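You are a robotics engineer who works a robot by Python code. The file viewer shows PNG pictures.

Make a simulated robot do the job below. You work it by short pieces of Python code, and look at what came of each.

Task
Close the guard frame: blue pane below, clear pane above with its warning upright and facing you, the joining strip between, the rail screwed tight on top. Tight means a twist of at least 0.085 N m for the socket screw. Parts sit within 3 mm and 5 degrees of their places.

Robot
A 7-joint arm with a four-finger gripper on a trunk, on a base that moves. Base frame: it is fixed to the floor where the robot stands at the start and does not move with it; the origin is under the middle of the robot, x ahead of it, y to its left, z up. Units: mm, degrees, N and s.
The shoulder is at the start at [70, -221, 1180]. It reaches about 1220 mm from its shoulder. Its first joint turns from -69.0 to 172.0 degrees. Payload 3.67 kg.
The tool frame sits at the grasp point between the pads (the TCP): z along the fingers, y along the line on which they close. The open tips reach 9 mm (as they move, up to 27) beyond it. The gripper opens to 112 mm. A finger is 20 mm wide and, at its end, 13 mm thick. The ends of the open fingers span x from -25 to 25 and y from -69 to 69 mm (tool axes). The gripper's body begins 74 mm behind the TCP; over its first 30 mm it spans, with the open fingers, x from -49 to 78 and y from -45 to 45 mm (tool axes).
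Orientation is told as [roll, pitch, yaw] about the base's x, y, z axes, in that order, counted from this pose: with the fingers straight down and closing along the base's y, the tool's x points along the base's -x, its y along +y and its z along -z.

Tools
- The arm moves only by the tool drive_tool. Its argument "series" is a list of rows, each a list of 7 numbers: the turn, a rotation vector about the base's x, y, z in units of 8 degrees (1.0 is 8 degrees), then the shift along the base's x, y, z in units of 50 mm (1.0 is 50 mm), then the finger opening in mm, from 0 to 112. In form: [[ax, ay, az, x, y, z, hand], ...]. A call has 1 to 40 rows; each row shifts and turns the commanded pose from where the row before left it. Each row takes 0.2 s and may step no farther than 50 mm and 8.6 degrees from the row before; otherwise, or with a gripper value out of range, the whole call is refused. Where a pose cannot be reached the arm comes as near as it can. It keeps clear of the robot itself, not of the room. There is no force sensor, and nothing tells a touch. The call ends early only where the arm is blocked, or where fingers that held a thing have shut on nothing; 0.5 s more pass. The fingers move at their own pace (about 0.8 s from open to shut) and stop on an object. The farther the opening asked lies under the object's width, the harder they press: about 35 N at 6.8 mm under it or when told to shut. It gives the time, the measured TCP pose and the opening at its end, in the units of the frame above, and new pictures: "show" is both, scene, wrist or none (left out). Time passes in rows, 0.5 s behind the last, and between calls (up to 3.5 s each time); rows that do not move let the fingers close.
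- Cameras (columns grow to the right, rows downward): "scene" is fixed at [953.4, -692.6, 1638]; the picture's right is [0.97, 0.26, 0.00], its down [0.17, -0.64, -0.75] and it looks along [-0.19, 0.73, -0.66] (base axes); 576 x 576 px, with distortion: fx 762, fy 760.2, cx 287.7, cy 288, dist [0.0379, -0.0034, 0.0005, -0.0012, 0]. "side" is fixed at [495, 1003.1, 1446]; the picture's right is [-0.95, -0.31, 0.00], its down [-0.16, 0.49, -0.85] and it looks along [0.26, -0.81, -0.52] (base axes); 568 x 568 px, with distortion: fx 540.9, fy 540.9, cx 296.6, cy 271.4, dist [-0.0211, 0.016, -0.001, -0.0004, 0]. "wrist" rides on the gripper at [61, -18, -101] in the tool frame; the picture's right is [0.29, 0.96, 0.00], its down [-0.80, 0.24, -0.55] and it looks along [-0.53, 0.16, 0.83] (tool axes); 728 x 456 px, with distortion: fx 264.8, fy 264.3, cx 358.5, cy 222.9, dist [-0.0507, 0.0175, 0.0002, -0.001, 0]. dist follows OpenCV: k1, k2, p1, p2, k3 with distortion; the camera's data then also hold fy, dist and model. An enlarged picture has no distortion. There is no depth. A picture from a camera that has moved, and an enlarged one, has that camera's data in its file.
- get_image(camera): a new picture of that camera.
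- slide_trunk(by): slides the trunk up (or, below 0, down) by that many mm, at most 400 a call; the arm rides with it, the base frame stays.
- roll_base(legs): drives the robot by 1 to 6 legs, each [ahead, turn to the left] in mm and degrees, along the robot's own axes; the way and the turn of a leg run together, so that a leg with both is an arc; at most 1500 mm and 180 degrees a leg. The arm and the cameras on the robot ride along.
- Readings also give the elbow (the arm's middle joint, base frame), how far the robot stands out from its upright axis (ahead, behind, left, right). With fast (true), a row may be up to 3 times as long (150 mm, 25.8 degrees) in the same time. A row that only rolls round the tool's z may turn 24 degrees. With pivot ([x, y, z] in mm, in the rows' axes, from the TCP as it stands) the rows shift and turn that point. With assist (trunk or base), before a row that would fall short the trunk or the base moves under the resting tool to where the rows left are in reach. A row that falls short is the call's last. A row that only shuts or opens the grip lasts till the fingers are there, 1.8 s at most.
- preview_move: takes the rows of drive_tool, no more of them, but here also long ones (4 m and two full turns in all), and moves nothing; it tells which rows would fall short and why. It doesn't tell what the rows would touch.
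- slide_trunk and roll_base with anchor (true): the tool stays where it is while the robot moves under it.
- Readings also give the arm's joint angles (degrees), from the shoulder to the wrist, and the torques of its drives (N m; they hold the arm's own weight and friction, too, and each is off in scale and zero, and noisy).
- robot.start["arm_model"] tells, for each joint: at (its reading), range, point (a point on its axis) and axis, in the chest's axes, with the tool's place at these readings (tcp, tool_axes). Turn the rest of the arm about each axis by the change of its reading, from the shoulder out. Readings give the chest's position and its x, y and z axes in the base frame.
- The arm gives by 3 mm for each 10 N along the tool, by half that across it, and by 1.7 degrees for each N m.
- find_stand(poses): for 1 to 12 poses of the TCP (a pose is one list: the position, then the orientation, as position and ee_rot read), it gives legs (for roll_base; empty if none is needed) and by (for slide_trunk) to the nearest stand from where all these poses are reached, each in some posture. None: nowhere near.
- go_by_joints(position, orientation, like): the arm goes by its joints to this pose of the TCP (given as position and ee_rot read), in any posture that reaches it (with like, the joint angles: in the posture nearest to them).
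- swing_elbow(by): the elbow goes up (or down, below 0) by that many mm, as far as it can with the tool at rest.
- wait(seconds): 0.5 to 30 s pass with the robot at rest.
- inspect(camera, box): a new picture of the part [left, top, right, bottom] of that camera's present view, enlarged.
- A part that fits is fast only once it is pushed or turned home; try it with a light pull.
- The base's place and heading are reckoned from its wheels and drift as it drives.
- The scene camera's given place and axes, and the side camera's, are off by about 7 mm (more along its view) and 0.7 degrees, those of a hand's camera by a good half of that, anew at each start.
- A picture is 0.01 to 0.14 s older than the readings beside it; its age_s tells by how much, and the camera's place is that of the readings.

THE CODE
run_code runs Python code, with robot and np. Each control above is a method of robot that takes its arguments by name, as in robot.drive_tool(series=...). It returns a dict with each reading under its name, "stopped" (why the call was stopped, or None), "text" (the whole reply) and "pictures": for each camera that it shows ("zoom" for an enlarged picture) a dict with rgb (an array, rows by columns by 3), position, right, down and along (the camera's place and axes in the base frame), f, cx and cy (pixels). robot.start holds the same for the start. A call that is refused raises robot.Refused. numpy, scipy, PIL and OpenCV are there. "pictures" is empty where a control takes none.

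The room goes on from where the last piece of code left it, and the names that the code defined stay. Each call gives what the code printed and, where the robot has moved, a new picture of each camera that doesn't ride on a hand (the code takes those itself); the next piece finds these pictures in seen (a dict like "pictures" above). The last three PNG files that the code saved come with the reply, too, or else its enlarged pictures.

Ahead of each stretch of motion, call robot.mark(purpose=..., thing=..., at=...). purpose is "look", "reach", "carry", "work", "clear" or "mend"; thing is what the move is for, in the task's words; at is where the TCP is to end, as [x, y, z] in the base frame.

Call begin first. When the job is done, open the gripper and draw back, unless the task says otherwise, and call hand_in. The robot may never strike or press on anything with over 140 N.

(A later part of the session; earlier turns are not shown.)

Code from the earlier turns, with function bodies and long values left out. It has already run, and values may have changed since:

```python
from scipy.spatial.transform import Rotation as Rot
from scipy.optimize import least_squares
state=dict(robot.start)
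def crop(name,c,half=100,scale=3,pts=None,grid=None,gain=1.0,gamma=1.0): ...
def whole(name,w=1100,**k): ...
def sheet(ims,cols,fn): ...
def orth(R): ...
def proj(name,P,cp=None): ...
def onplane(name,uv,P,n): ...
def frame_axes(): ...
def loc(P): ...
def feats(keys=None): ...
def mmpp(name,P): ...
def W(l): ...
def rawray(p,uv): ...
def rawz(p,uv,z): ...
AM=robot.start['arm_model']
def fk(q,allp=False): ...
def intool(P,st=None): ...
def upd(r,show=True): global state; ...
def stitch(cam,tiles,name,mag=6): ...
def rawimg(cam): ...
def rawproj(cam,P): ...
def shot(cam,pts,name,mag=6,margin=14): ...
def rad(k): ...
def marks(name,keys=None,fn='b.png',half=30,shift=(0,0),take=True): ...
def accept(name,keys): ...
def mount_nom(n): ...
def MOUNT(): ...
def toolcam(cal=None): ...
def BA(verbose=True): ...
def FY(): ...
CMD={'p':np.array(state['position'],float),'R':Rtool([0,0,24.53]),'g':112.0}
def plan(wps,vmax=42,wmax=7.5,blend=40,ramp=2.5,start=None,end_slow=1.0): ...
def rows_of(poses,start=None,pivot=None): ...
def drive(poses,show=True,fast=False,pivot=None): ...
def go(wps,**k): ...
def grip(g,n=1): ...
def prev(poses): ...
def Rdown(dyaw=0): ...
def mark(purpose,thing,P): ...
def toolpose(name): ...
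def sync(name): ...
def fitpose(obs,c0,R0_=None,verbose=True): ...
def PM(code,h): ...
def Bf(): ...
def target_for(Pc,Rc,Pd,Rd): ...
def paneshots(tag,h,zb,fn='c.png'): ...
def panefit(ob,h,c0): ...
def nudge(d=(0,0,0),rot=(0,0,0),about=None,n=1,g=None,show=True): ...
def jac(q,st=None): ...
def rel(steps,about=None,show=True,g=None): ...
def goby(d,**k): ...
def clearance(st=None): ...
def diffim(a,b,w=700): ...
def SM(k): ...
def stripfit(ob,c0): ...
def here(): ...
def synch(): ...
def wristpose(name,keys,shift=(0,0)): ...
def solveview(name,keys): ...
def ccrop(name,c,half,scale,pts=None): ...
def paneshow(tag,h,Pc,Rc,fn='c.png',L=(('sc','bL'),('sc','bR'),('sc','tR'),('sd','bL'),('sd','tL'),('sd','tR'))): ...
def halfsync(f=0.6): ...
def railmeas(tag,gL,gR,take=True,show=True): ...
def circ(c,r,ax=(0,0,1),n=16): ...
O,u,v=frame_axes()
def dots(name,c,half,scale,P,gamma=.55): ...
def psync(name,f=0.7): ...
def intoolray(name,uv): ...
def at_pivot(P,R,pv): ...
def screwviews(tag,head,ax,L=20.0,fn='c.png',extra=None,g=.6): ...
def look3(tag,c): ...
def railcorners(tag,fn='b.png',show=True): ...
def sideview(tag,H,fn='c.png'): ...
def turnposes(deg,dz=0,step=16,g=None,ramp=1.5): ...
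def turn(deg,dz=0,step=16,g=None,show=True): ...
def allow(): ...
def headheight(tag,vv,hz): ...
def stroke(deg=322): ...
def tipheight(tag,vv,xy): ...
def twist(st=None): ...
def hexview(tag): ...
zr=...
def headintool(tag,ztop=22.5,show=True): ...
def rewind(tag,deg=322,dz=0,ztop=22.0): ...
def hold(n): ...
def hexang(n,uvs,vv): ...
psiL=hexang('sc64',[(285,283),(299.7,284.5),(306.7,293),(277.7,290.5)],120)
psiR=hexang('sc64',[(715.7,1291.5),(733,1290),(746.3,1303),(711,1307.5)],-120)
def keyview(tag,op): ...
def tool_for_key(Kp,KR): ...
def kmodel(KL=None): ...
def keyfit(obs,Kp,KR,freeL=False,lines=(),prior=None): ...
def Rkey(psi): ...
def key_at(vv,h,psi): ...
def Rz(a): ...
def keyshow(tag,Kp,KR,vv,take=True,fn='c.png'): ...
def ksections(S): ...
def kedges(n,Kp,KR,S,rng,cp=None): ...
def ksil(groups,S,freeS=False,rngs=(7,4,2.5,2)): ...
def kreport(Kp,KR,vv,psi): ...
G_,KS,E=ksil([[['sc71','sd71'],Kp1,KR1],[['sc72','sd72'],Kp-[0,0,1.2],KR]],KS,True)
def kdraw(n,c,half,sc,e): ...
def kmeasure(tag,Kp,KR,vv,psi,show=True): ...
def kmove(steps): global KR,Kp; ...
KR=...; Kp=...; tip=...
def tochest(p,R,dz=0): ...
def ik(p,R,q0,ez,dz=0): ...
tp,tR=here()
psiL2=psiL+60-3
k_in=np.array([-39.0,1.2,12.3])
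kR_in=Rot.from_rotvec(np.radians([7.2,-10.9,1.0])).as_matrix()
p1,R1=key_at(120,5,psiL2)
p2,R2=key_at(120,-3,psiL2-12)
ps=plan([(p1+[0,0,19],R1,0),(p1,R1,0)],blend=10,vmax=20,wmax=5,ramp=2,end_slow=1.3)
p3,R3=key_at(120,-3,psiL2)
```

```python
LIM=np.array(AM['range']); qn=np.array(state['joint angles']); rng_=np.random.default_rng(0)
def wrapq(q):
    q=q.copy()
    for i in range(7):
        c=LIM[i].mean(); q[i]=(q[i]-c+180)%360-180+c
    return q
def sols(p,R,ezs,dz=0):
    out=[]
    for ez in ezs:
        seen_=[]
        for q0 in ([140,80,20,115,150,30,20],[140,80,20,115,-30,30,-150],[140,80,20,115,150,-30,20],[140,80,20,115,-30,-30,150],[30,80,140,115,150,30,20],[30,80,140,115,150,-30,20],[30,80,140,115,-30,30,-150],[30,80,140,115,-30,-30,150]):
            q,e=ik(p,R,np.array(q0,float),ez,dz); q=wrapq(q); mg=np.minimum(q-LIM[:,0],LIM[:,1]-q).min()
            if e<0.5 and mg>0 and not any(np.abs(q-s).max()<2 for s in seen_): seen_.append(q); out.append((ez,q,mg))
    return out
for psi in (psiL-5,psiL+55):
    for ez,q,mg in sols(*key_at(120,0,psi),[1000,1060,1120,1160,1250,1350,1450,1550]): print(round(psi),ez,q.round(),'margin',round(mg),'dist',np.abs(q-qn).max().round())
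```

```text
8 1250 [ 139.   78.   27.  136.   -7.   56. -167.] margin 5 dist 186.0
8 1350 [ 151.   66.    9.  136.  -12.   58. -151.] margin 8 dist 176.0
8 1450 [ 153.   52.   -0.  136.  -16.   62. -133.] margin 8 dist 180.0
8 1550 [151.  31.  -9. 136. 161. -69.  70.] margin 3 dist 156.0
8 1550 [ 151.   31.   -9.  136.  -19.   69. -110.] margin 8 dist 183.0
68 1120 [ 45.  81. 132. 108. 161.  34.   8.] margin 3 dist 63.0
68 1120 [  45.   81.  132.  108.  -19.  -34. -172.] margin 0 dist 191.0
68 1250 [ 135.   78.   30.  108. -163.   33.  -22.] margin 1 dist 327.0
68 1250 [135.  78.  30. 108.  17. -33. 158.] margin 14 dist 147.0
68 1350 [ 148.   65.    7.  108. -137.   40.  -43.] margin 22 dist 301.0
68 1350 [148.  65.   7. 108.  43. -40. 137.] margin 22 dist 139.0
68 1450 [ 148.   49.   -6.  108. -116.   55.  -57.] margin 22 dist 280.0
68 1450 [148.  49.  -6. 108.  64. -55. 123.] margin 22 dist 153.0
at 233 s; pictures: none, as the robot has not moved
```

```python
def wayL(dz):
    o=np.array([0,0,dz]); st={'p':CMD['p']+o,'R':CMD['R'],'g':0}
    pm,Rm=key_at(60,40,psiL+12)
    return plan([(pm,Rm,0),(p1+[0,0,22],R1,0),(p1,R1,0)],blend=[20,10],vmax=22,wmax=5,ramp=2,end_slow=1.3,start=st)
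for dz in (90,120,150,180,205):
    o=np.array([0,0,dz]); ps=wayL(dz)+[(p1-[0,0,8],R1,0),(p2,R2,0),(*key_at(120,-3,psiL2-25),0)]
    print(dz,end=' '); prev([(p-o,R,g) for p,R,g in ps])
print(state['trunk travel left (down, up)'])
for ez,q,mg in sols(*key_at(120,0,psiL2-6),[1300,1340,1380,1450],150): print(ez,q.round(),round(mg))
```

```text
90 20 every row is in reach
120 21 every row is in reach
150 22 every row is in reach
180 23 every row is in reach
205 24 every row is in reach
[-628.0, 212.0]
1300 [  80.   80.   76.  105. -161.   30.  -36.] 3
1300 [ 80.  80.  76. 105.  19. -30. 144.] 28
1340 [ 104.   77.   48.  105. -149.   32.  -46.] 15
1340 [104.  77.  48. 105.  31. -32. 134.] 38
1380 [ 118.   73.   30.  105. -137.   36.  -54.] 27
1380 [118.  73.  30. 105.  43. -36. 126.] 39
1450 [ 128.   63.   11.  105. -121.   45.  -66.] 39
1450 [128.  63.  11. 105.  59. -45. 114.] 39
at 233 s; pictures: scene, side
```

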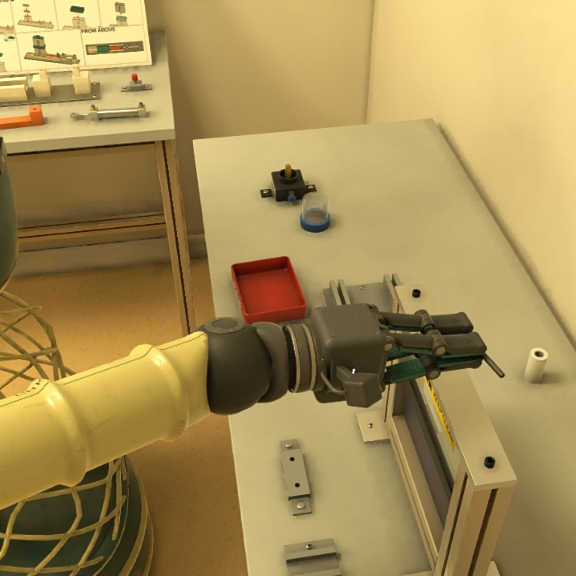

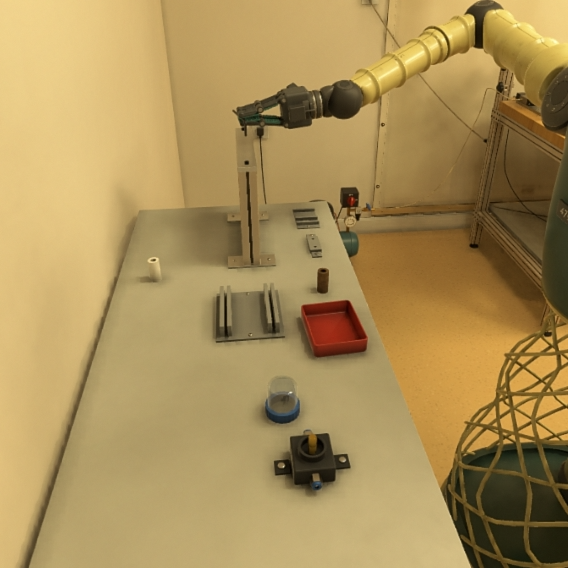

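```python
import inspect as _i
print(CMD, here())
print(psiL2, k_in)
```

```text
{'p': array([ 976.51049051, -129.70463338, 1104.63324159]), 'R': array([[ 0.49829745, -0.07795768,  0.86349421],
       [-0.86652879, -0.07782482,  0.49302246],
       [ 0.02876639, -0.99391443, -0.10633248]]), 'g': 0.0} (array([ 976.51049051, -129.70463338, 1104.63324159]), array([[ 0.49829745, -0.07795768,  0.86349421],
       [-0.86652879, -0.07782482,  0.49302246],
       [ 0.02876639, -0.99391443, -0.10633248]]))
69.60934648303476 [-39.    1.2  12.3]
at 233 s; pictures: none, as the robot has not moved
```

```python
p1,R1=key_at(120,5,psiL2)
mark('carry','hex key to the left socket screw',p1)
dz=120
upd(robot.slide_trunk(by=dz)); synch(); print(CMD['p'])
ps=wayL(0); prev(ps)
for p,R,g in ps: 
    Kp_=p+R@k_in; KR_=R@kR_in; print(loc(p).round(1), 'tip',(loc(Kp_+KR_@[0,KS[1],0])-[0,0,zr+6]).round(1))
```

```text
t 234.8 pos [975.6, -129.5, 1223.3] loc [ -12.4  -19.4 1223.3] rot [-83.9, 1.6, 120.1] grip 6.1 stopped None
  q [20.9, 100.0, 146.4, 128.3, 164.2, -29.5, 19.2] tau [19.76, 34.3, 26.13, 1.83, -0.96, -0.51, -0.05] elbow [504.1, -611.1, 1373.6]
true tool [ -12.5   -19.2  1224.14] [-83.96   1.65 184.82] vs cmd [ -0.79   0.78 119.51] [ 0.03 -0.06  0.15]
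[ 975.46803898 -129.33823819 1224.14375992]
18 every row is in reach
[ -12.   -17.4 1219.3] tip [ -3.   22.6 137.5]
[ -10.6  -11.8 1204.6] tip [ -2.5  28.3 122.8]
[  -8.7   -4.5 1185.1] tip [ -1.9  35.8 103.3]
[  -6.7    2.9 1165.6] tip [-1.3 43.3 83.7]
[  -4.8   10.3 1146. ] tip [-0.7 50.8 64.1]
[  -2.7   17.6 1129. ] tip [ 0.  58.3 47. ]
[  -0.    25.  1121.1] tip [-0.2 65.8 39.1]
[   3.1   32.5 1119.5] tip [-0.5 73.  37.6]
[   6.2   39.9 1118.2] tip [-0.7 80.  36.2]
[   9.3   47.3 1116.8] tip [-0.9 86.8 34.8]
[  12.4   54.8 1115.4] tip [-1.  93.2 33.4]
[  15.6   62.2 1114. ] tip [-1.  99.4 32.1]
[  18.7   69.6 1112.7] tip [ -1.  105.3  30.7]
[  21.8   77.  1111.3] tip [ -0.7 111.   29.3]
[  24.9   84.5 1109.9] tip [ -0.4 116.4  27.9]
[  27.    89.4 1102.7] tip [ -0.1 119.8  20.7]
[  27.    89.5 1091. ] tip [  0. 120.   9.]
[  27.    89.5 1087. ] tip [  0. 120.   5.]
at 235 s; pictures: scene, side
```

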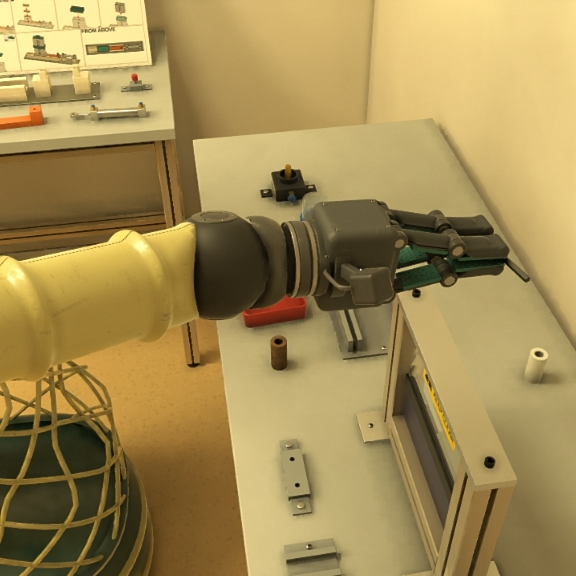

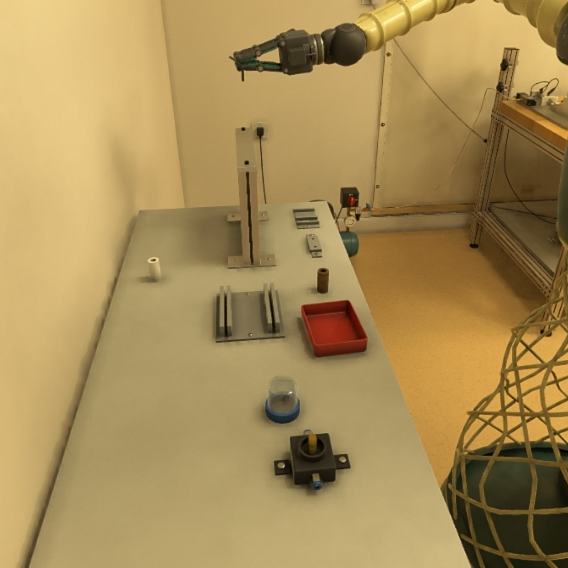

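```python
drive(ps)
tp,tR=here(); TPK=[tp.copy()]
Kp,KR,tip,w=kmeasure('L0',tp+tR@k_in,tR@kR_in,120,psiL2)
```

```text
t 239.8 pos [966.0, -15.4, 1085.0] loc [  27.5   87.9 1085. ] rot [-83.1, 1.4, 173.8] grip 6.1 stopped None
  q [62.4, 79.5, 100.2, 102.8, 1.1, -35.3, 161.5] tau [29.81, 16.53, 27.91, 4.74, 1.21, -0.51, -0.03] elbow [609.9, -553.2, 1245.1]
  read-cmd [ 1.1 -1.3 -2. ] [ 0.19  0.25 -0.22]
edges [{'scL0': 59, 'sdL0': 43}] rms 0.55
tip [ 0.92 -0.84  4.83] rot [-4.91  1.71 -1.1 ]
in tool [-40.1   1.4  15.1] [  1.7 -10.1   0.4]
at 240 s; pictures: scene, side, c.png
```

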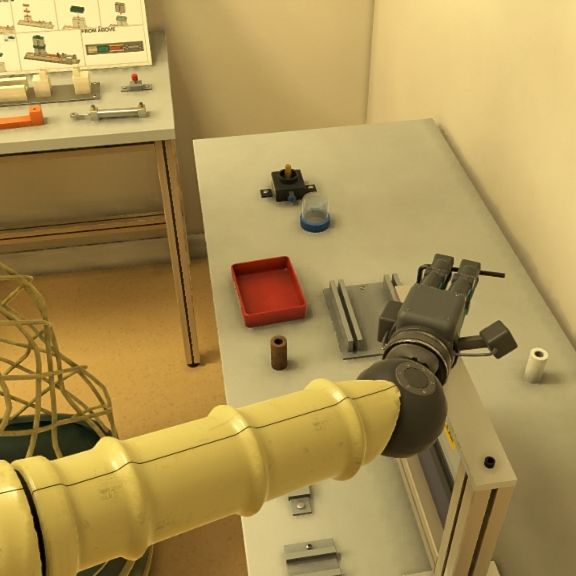

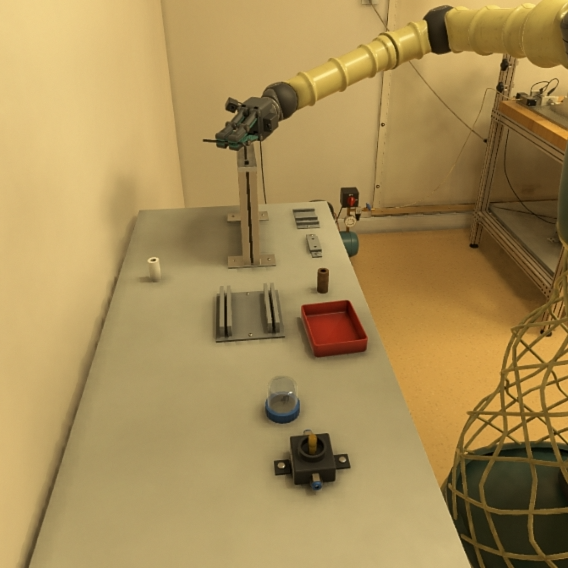

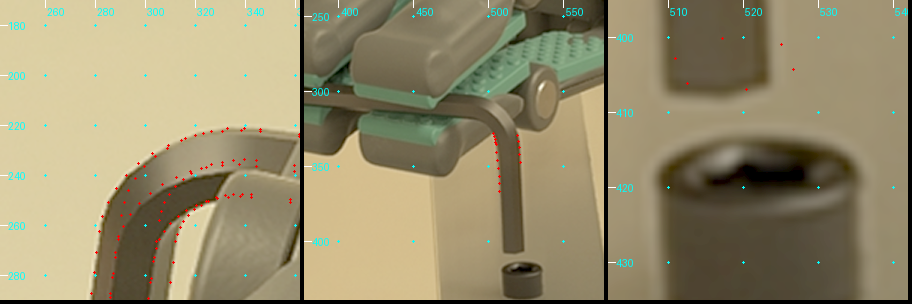

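```python
sheet([whole('scL0'),whole('sdL0')],2,'c.png') if False else None
```

```text
at 240 s; pictures: none, as the robot has not moved
```

```python
def kfit(tag,Kp0,KR0,vv,psi,new=True,rngs=(7,7,4,4,2.5,2)):
    if new:
        pts=[Kp0+KR0@[0,20,0],Kp0+KR0@[KS[0]-10,0,0]]; shot('scene',pts,'sc'+tag); shot('side',pts,'sd'+tag)
    G_,_,E=ksil([[['sc'+tag,'sd'+tag],Kp0,KR0]],KS,rngs=rngs); Kp,KR=G_[0][1:]; tip,w=kreport(Kp,KR,vv,psi)
    tp,tR=here(); print('in tool',((Kp-tp)@tR).round(1),np.degrees(Rot.from_matrix(tR.T@KR).as_rotvec()).round(1))
    return Kp,KR,tip,w,E
Kp0,KR0=tp+tR@k_in,tR@kR_in
kreport(Kp0,KR0,120,psiL2)
V=ksections(KS)[2]
sheet([dots('scL0',proj('scL0',Kp0+KR0@[42,0,0]),(300,150),1.6,(Kp0+V@KR0.T).reshape(-1,3)),dots('sdL0',proj('sdL0',Kp0+KR0@[42,15,0]),(200,100),2.4,(Kp0+V@KR0.T).reshape(-1,3))],1,'c.png')
```

```text
tip [ 1.49 -0.74  5.29] rot [ 0.29 -0.06 -0.27]
at 240 s; pictures: c.png
```

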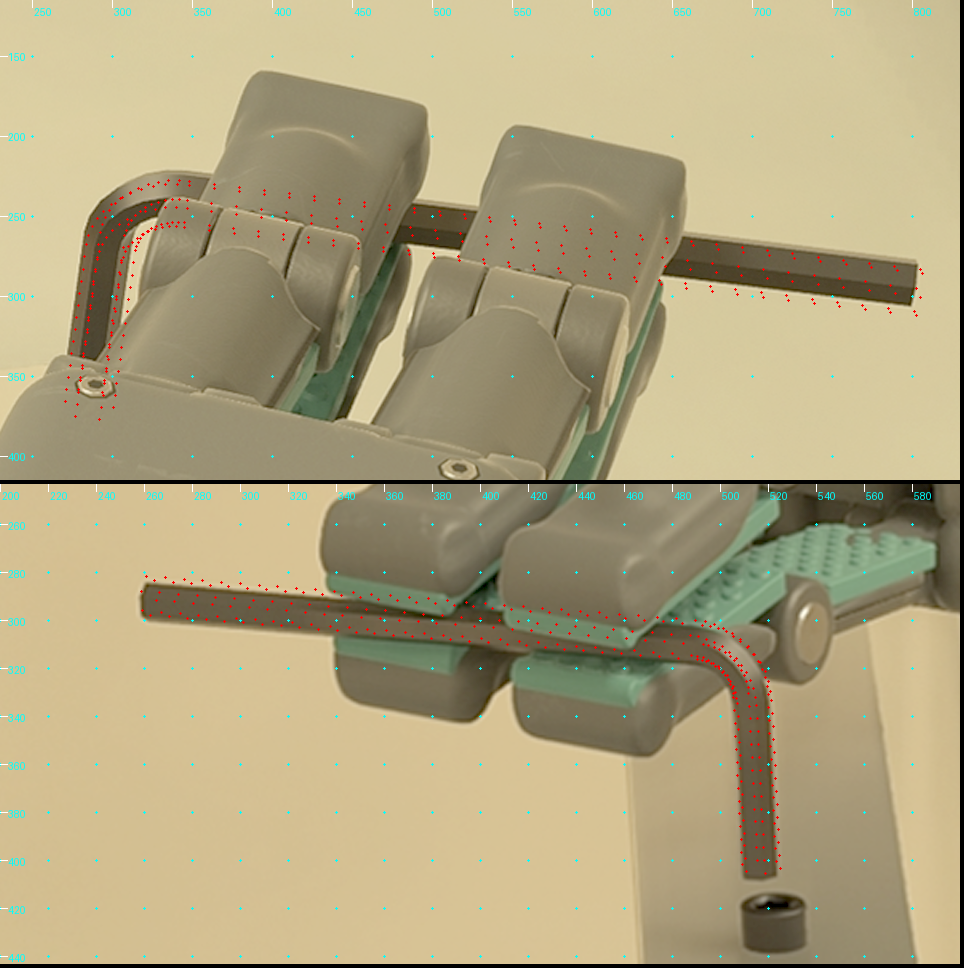

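```python
Kp,KR,tip,w,E=kfit('L0',Kp0+Bf()@[0.3,1.8,0],KR0,120,psiL2,new=False,rngs=(4,3,2.5,2,2))
print([ (n,[a[0] for a in e]) for n,e in E[0].items()])
sheet([dots('scL0',proj('scL0',Kp0+KR0@[42,0,0]),(300,150),1.6,(Kp+V@KR.T).reshape(-1,3)),dots('sdL0',proj('sdL0',Kp0+KR0@[42,15,0]),(200,100),2.4,(Kp+V@KR.T).reshape(-1,3))],1,'c.png')
```

```text
edges [{'scL0': 59, 'sdL0': 42}] rms 0.55
tip [ 0.96 -0.76  4.78] rot [-4.82  1.65 -1.11]
in tool [-40.1   1.5  15.1] [  1.8 -10.1   0.3]
[('scL0', [4, 5, 6, 7, 8, 8, 9, 9, 10, 10, 11, 11, 12, 12, 13, 13, 14, 14, 15, 16, 16, 17, 17, 18, 18, 19, 19, 20, 21, 24, 25, 35, 35, 36, 36, 45, 45, 46, 46, 47, 47, 48, 48, 49, 49, 50, 50, 51, 51, 52, 52, 53, 53, 54, 54, 54, 54, 54, 54]), ('sdL0', [7, 8, 9, 10, 11, 11, 12, 12, 13, 13, 14, 14, 15, 15, 16, 45, 45, 46, 46, 47, 47, 48, 48, 49, 49, 50, 50, 51, 51, 52, 52, 53, 53, 54, 54, 54, 54, 54, 54, 54, 54, 54])]
at 240 s; pictures: c.png
```

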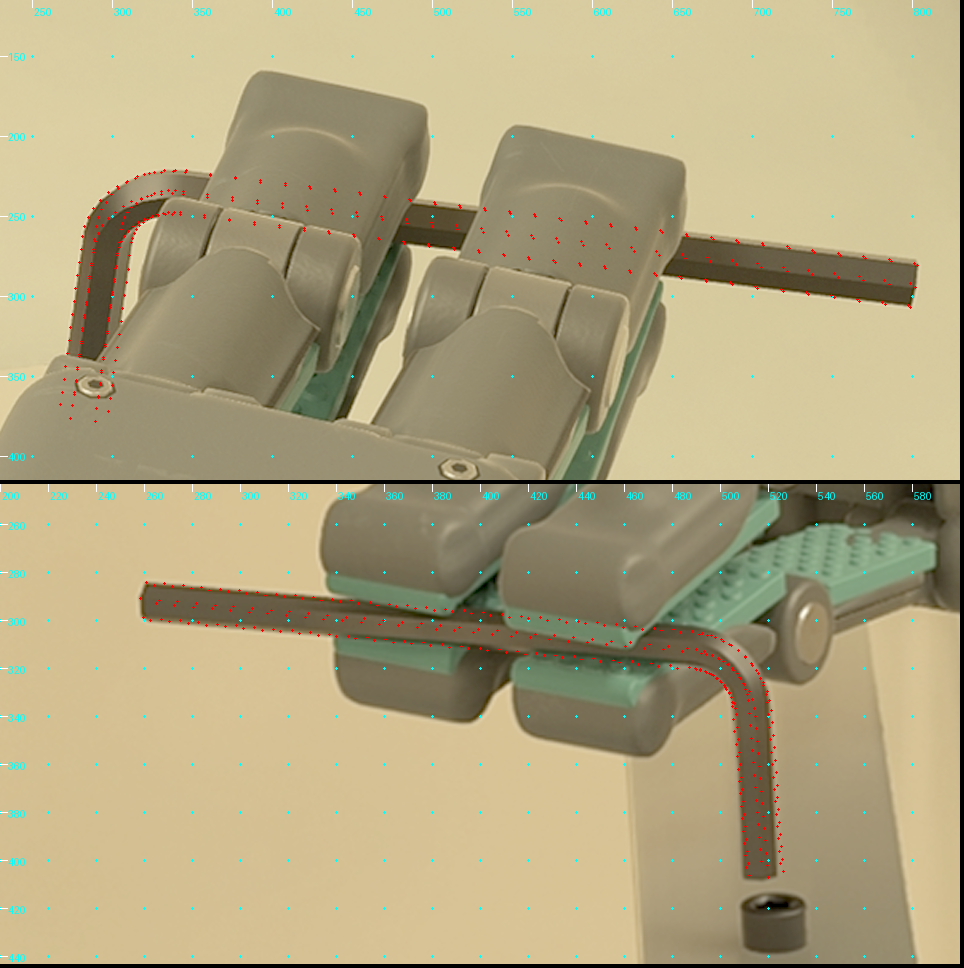

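```python
src=_i.getsource(kedges).replace("pr[m+11]>105 and pr[m-11]<0.55*pr[m+11]","((pr[m+11]>105 and pr[m-11]<0.55*pr[m+11]) or (M[n]['cam']=='side' and KLO<=i<13 and pr[m+11]>60 and pr[m-11]<0.62*pr[m+11]))")
KLO=0; exec(src)
Kp,KR,tip,w,E=kfit('L0',Kp,KR,120,psiL2,new=False,rngs=(4,3,2.5,2,2))
print([ (n,[a[0] for a in e]) for n,e in E[0].items()])
th=np.radians(np.arange(0,360,15)); HEAD=np.array([W((5*np.cos(a),120+5*np.sin(a),zr+h)) for a in th for h in (0,6)])
sheet([dots('scL0',proj('scL0',Kp+KR@[5,12,0]),(80,80),3,(Kp+V@KR.T).reshape(-1,3)),dots('sdL0',proj('sdL0',Kp+KR@[0,22,0]),(80,80),3,np.r_[(Kp+V@KR.T).reshape(-1,3),HEAD]),dots('sdL0',proj('sdL0',W((0,120,zr+7))),30,8,np.r_[Kp+V[0]@KR.T,HEAD])],3,'c.png')
```

```text
edges [{'scL0': 64, 'sdL0': 67}] rms 0.61
tip [1.68 1.13 4.85] rot [-0.93  0.26 -0.8 ]
in tool [-40.    1.3  14.7] [  6.  -10.4   0.8]
[('scL0', [4, 5, 6, 7, 7, 8, 8, 9, 9, 10, 10, 11, 11, 12, 12, 13, 13, 14, 14, 15, 15, 16, 16, 17, 17, 18, 18, 19, 19, 20, 21, 24, 25, 35, 35, 36, 36, 45, 45, 46, 46, 47, 47, 48, 48, 49, 49, 50, 50, 51, 51, 52, 52, 53, 53, 54, 54, 54, 54, 54, 54, 54, 54, 54]), ('sdL0', [1, 1, 2, 2, 3, 3, 4, 4, 5, 5, 6, 6, 7, 7, 8, 8, 9, 9, 10, 10, 11, 11, 12, 12, 13, 13, 14, 14, 15, 15, 16, 45, 45, 46, 46, 47, 47, 48, 48, 49, 49, 50, 50, 51, 51, 52, 52, 53, 53, 0, 0, 0, 0, 0, 0, 0, 0, 0, 54, 54, 54, 54, 54, 54, 54, 54, 54])]
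at 240 s; pictures: c.png
```

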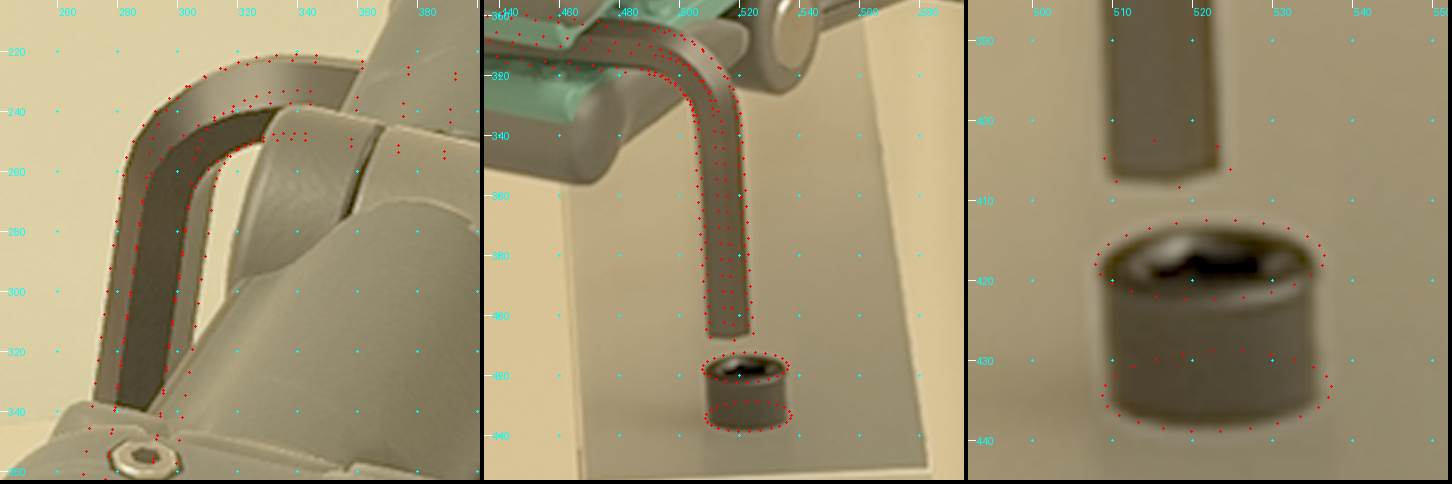

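```python
mark('work','left socket screw: put the hex key in',key_at(120,-3,psiL2)[0])
kmove([(-0.8,-0.55,-1.3,0.4,-0.1,0.4)]*2)
def kshow(tag):
    sheet([dots('sc'+tag,proj('sc'+tag,Kp+KR@[5,12,0]),(80,80),2,(Kp+V@KR.T).reshape(-1,3)),crop('sd'+tag,proj('sd'+tag,Kp+KR@[0,22,0]),(160,160),1,gamma=.6),dots('sd'+tag,proj('sd'+tag,W((0,120,zr+7))),20,8,np.r_[Kp+V[0]@KR.T])],3,'c.png')
Kp,KR,tip,w,E=kfit('L1',Kp,KR,120,psiL2); kshow('L1')
```

```text
t 240.5 pos [965.7, -16.5, 1083.8] loc [  26.8   87.  1083.8] rot [-83.9, 1.2, 174.6] grip 6.1 stopped None
  q [61.9, 79.4, 100.3, 102.3, 2.3, -36.8, 160.5] tau [30.01, 17.18, 28.42, 4.54, 1.2, -0.57, -0.02] elbow [607.9, -554.0, 1243.2]
  read-cmd [ 1.4 -0.7 -0.2] [ 0.19  0.22 -0.2 ]
edges [{'scL1': 61, 'sdL1': 58}] rms 0.58
tip [-0.76  0.4   2.82] rot [ 0.81 -0.12  0.17]
in tool [-38.5   1.8  12.4] [  6.9 -10.5   0.8]
at 241 s; pictures: scene, side, c.png
```

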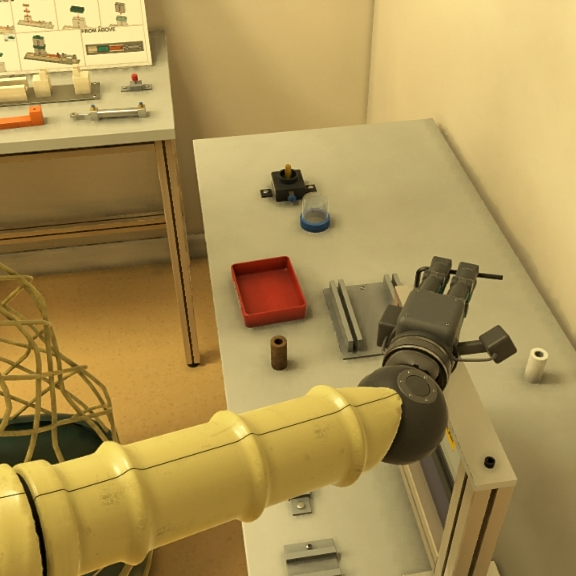

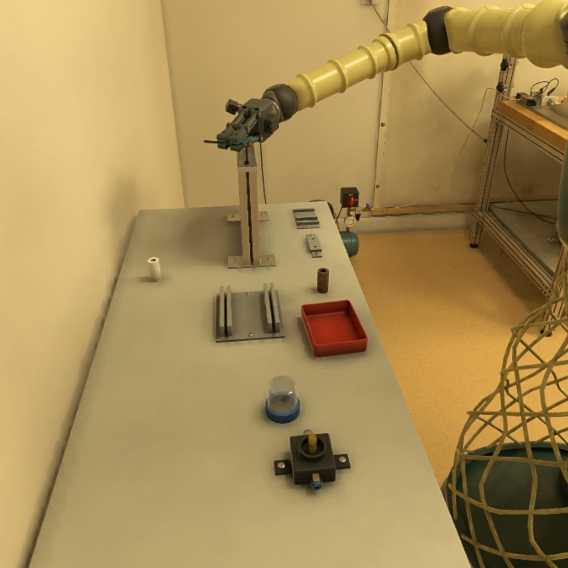

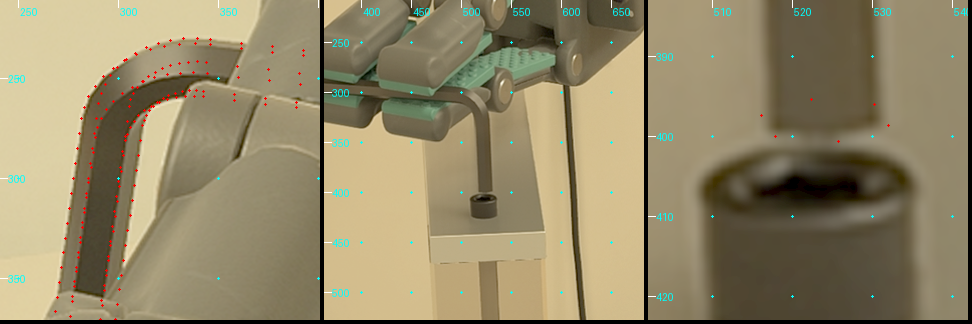

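```python
kmove([(0.65,-0.3,-1.8,-0.3,0,0)])
Kp,KR,tip,w,E=kfit('L2',Kp,KR,120,psiL2,rngs=(4,3,2.5,2,2)); kshow('L2')
```

```text
t 241.0 pos [965.6, -16.8, 1082.0] loc [  26.5   86.8 1082. ] rot [-83.9, 1.2, 174.6] grip 6.1 stopped None
  q [61.8, 79.3, 100.2, 102.2, 2.4, -36.8, 160.3] tau [30.29, 17.19, 28.24, 4.67, 1.21, -0.53, -0.02] elbow [612.6, -554.4, 1246.5]
  read-cmd [ 0.7 -1.2 -0.4] [ 0.47  0.35 -0.2 ]
edges [{'scL2': 61, 'sdL2': 54}] rms 0.56
tip [-0.21  1.15  1.59] rot [ 1.56 -0.19  0.41]
in tool [-39.7  -0.1  12.6] [  7.6 -10.8   1.1]
at 241 s; pictures: scene, side, c.png
```

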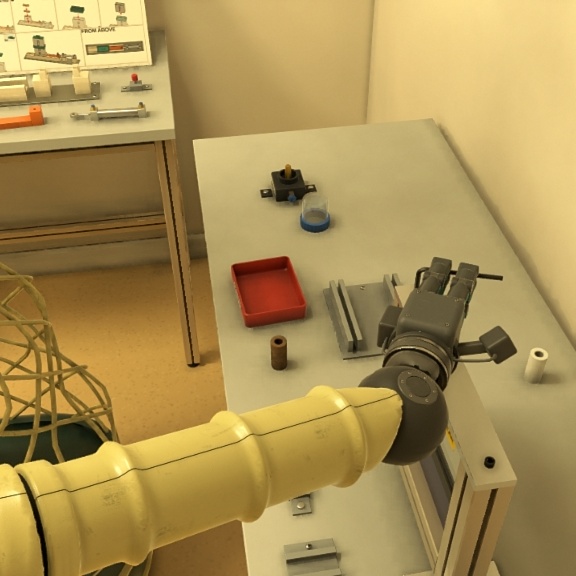

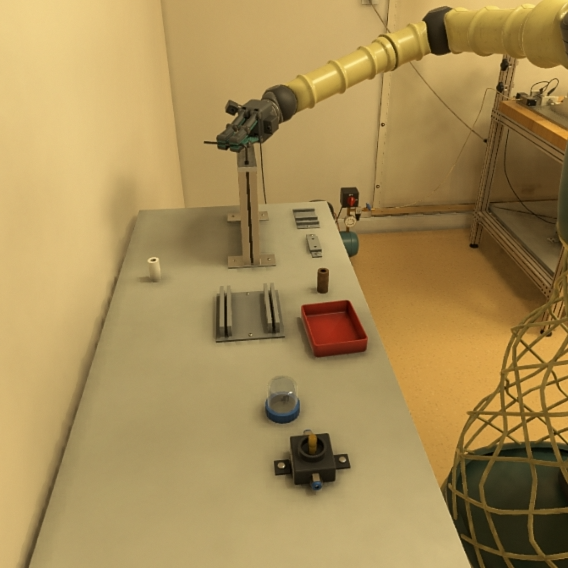

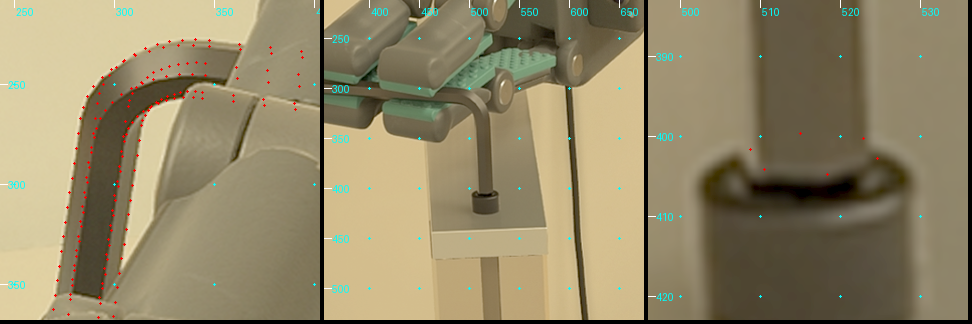

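```python
kmove([(0.2,-0.8,-0.3,-0.3,0,0),(0,0,-0.7,0,0,0),(0,0,-1.2,0,0,0),(0,0,-1.2,0,0,0),(0,0,-0.9,0,0,0)])
KLO=3
Kp,KR,tip,w,E=kfit('L3',Kp,KR,120,psiL2); kshow('L3')
```

```text
t 242.3 pos [965.4, -16.2, 1078.3] loc [  26.6   87.4 1078.3] rot [-83.5, 1.3, 174.5] grip 6.1 stopped None
  q [62.0, 79.2, 99.9, 102.0, 1.9, -36.9, 160.4] tau [30.63, 17.3, 27.65, 4.3, 1.05, -0.44, -0.09] elbow [608.0, -553.1, 1242.6]
  read-cmd [ 0.1 -0.1  0. ] [ 0.33  0.41 -0.31]
edges [{'scL3': 62, 'sdL3': 47}] rms 0.7
tip [-0.37 -1.13 -2.97] rot [-0.43  0.2   0.15]
in tool [-39.5   1.2  12.6] [  6.2 -10.5   0.7]
at 242 s; pictures: scene, side, c.png
```

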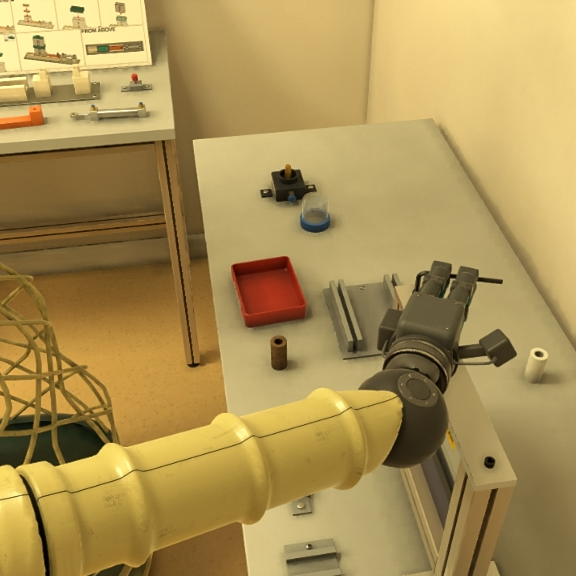

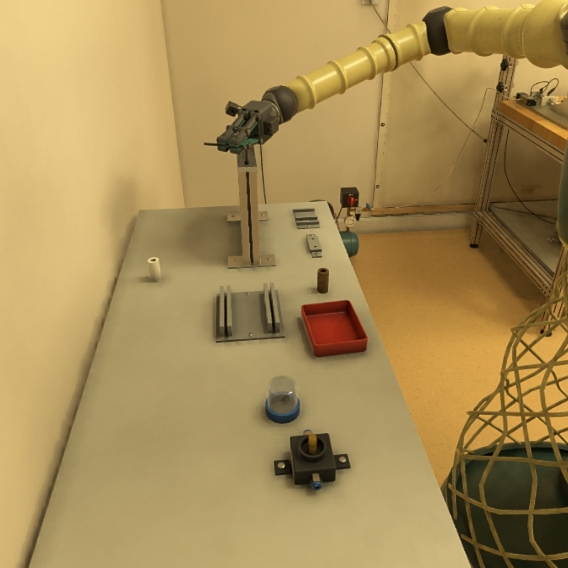

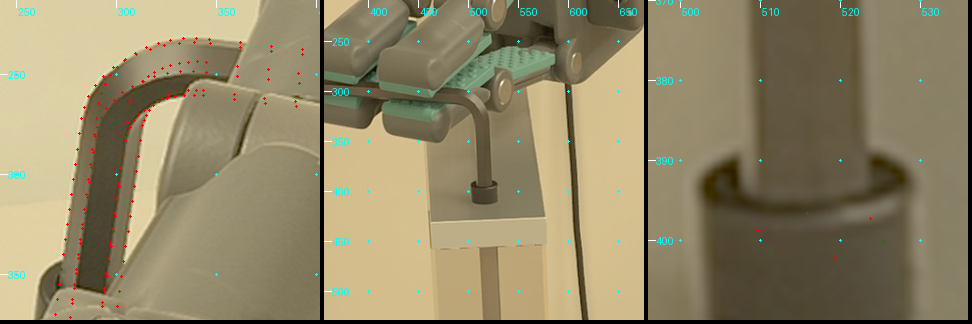

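```python
mark('work','left socket screw: tighten with the hex key',key_at(120,-3,psiL2-12)[0])
kmove([(0,0,0,0,0,-1.0)]*8)
Kp,KR,tip,w,E=kfit('L4',Kp,KR,120,psiL2); kshow('L4')
tp,tR=here(); print('true-cmd',((tp-CMD['p'])@Bf()).round(2),np.degrees(Rot.from_matrix(tR@CMD['R'].T).as_rotvec()@Bf()).round(2))
```

```text
t 244.1 pos [962.6, -22.0, 1077.9] loc [  21.6   83.4 1077.9] rot [-83.2, 1.5, 167.2] grip 6.1 stopped None
  q [59.9, 81.5, 100.8, 106.6, 8.3, -27.5, 154.9] tau [27.13, 19.22, 26.14, 3.73, 0.75, -0.15, 0.0] elbow [593.6, -568.1, 1251.7]
  read-cmd [ 0.  -0.6 -0.4] [0.05 0.23 0.38]
edges [{'scL4': 38, 'sdL4': 50}] rms 0.81
tip [ 0.09 -0.09 -3.39] rot [ 0.74 -0.41 -7.21]
in tool [-38.3   2.1  14.8] [  7.7 -10.5   0.8]
true-cmd [-0.78  0.65  1.24] [0.2  0.22 0.38]
at 244 s; pictures: scene, side, c.png
```

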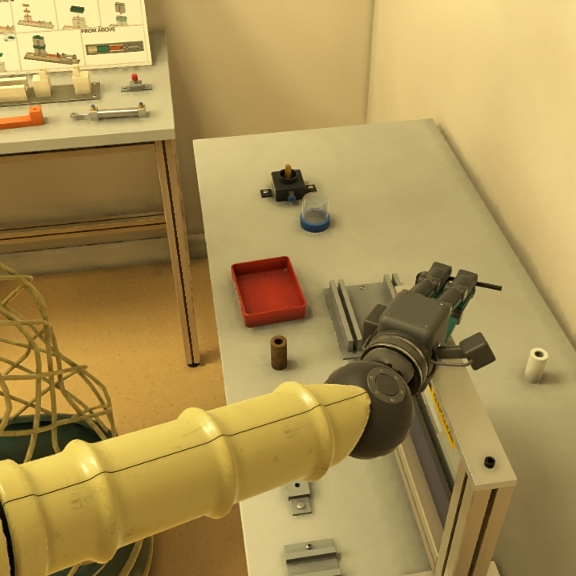

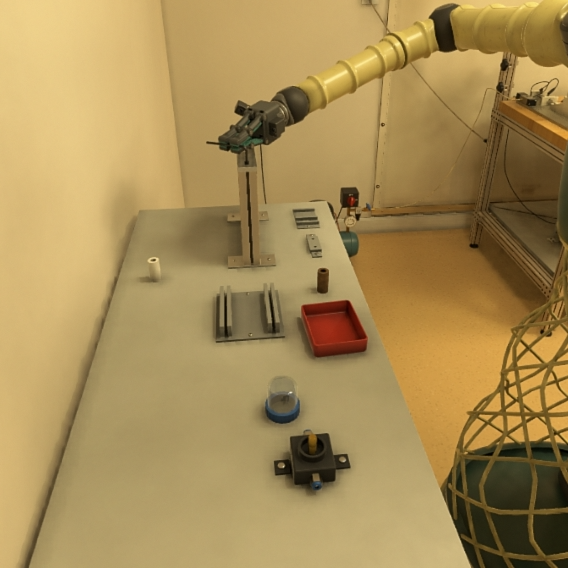

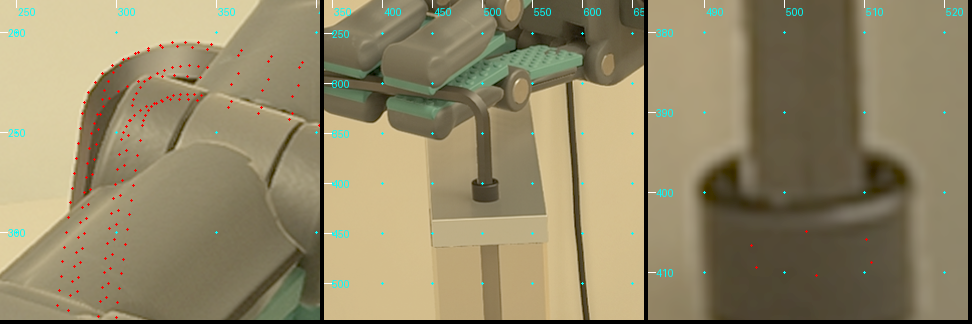

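```python
kmove([(0,0,0,0,0,-0.75)]*4)
Kp,KR,tip,w,E=kfit('L5',Kp,KR,120,psiL2); kshow('L5')
tp,tR=here(); print('true-cmd',((tp-CMD['p'])@Bf()).round(2),np.degrees(Rot.from_matrix(tR@CMD['R'].T).as_rotvec()@Bf()).round(2))
```

```text
t 245.2 pos [962.1, -21.7, 1078.1] loc [  21.3   83.9 1078.1] rot [-83.4, 1.5, 164.0] grip 6.1 stopped None
  q [58.4, 82.3, 101.9, 108.3, 12.7, -24.1, 150.8] tau [25.98, 20.16, 24.59, 3.08, 0.51, -0.19, -0.03] elbow [586.1, -567.9, 1251.8]
  read-cmd [ 0.8  1.6 -0.2] [0.25 0.18 0.18]
edges [{'scL5': 35, 'sdL5': 51}] rms 0.73
tip [ 0.09 -0.06 -3.41] rot [ 0.46 -0.36 -9.98]
in tool [-39.5   0.9  14. ] [  7.2 -10.9   0.8]
true-cmd [ 0.57  0.58 -0.04] [ 0.43 -0.02  0.23]
at 245 s; pictures: scene, side, c.png
```

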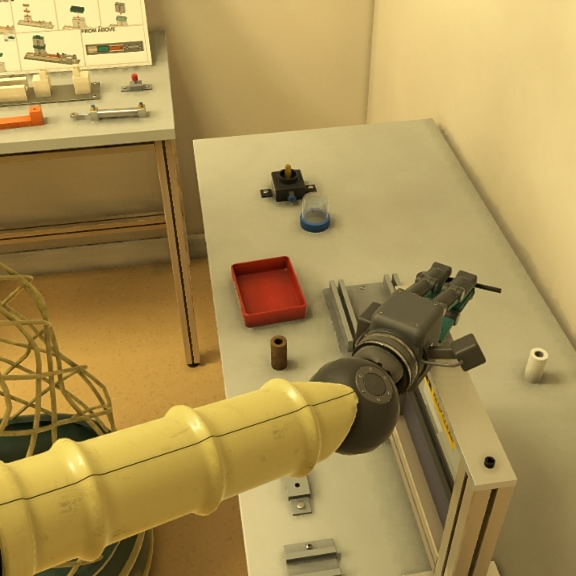

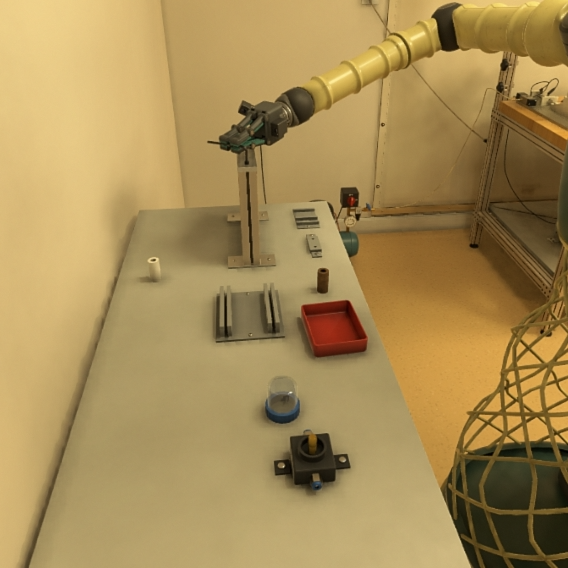

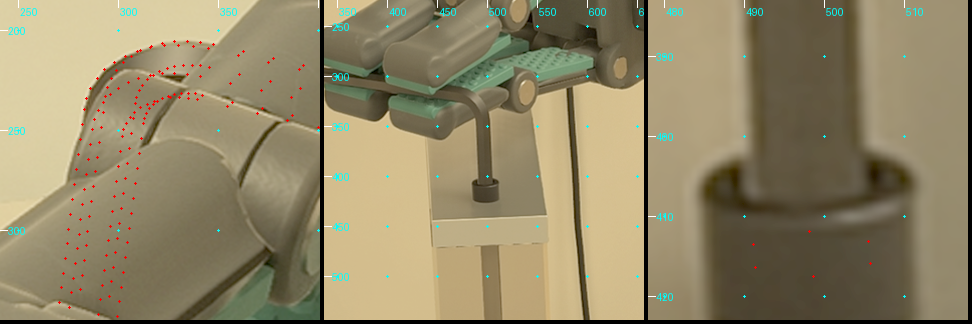

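```python
kmove([(0,0,0,0,0,-0.75)]*4)
Kp,KR,tip,w,E=kfit('L6',Kp,KR,120,psiL2); kshow('L6')
tp,tR=here(); print('true-cmd',((tp-CMD['p'])@Bf()).round(2),np.degrees(Rot.from_matrix(tR@CMD['R'].T).as_rotvec()@Bf()).round(2))
```

```text
t 246.4 pos [960.0, -25.2, 1078.0] loc [  17.9   81.6 1078. ] rot [-83.5, 1.5, 161.0] grip 6.1 stopped None
  q [56.5, 83.0, 103.3, 110.1, 18.3, -20.7, 145.5] tau [25.96, 23.3, 25.65, 3.55, 0.49, -0.41, 0.04] elbow [585.6, -573.6, 1254.0]
  read-cmd [ 0.1 -0.1 -0.3] [0.35 0.13 0.19]
edges [{'scL6': 28, 'sdL6': 53}] rms 0.77
tip [ 0.33  0.46 -3.55] rot [  1.22  -0.92 -13.04]
in tool [-39.1   1.6  13.4] [  8.1 -10.8   0.8]
true-cmd [0.7  1.41 0.46] [ 0.42 -0.08  0.21]
at 246 s; pictures: scene, side, c.png
```

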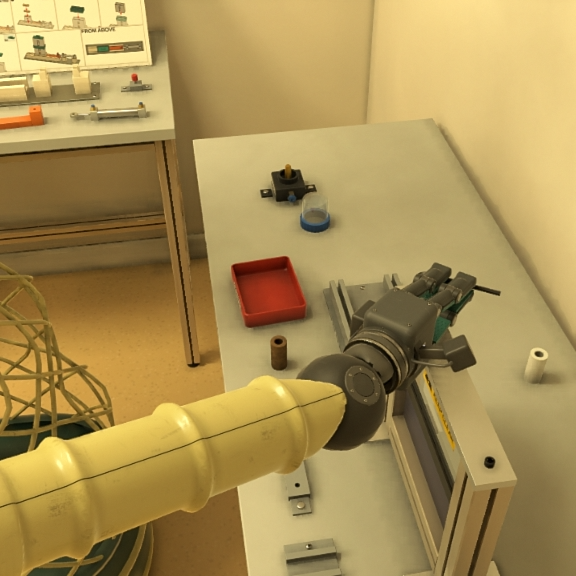

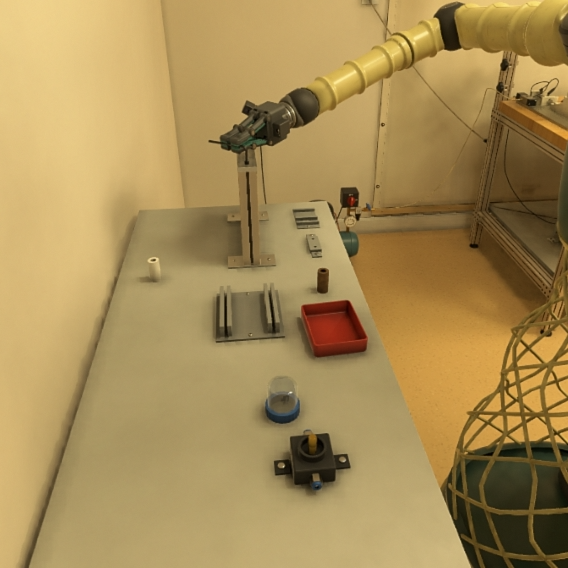

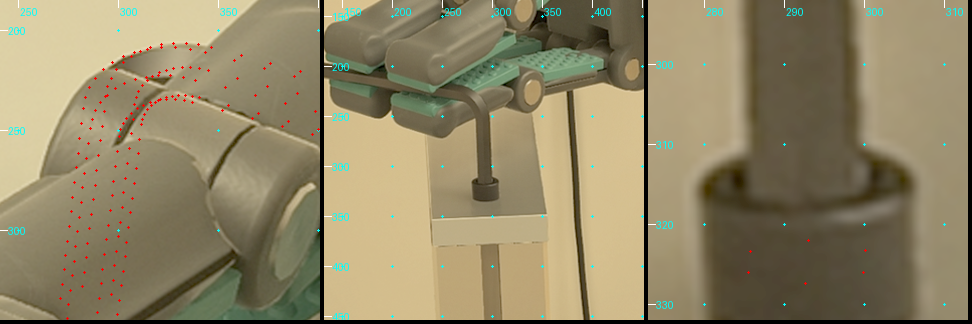

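```python
kmove([(0,0,0,0,0,-1.0)]*4)
Kp,KR,tip,w,E=kfit('L7',Kp,KR,120,psiL2); kshow('L7')
tp,tR=here(); print('true-cmd',((tp-CMD['p'])@Bf()).round(2),np.degrees(Rot.from_matrix(tR@CMD['R'].T).as_rotvec()@Bf()).round(2))
```

```text
t 247.5 pos [958.1, -26.3, 1077.5] loc [  15.7   81.4 1077.5] rot [-83.5, 1.6, 157.3] grip 6.1 stopped None
  q [53.2, 83.8, 106.2, 112.3, 27.8, -16.5, 136.4] tau [25.11, 24.73, 25.88, 3.85, 0.09, -0.63, 0.19] elbow [577.9, -577.6, 1254.0]
  read-cmd [ 0.3  1.1 -0.8] [0.32 0.01 0.49]
edges [{'scL7': 24, 'sdL7': 51}] rms 0.58
tip [ 0.36  0.38 -3.57] rot [  0.92  -0.92 -16.75]
in tool [-39.5   1.   13.4] [  7.8 -10.9   0.6]
true-cmd [ 1.37  1.31 -0.21] [ 0.43 -0.09  0.44]
at 247 s; pictures: scene, side, c.png
```

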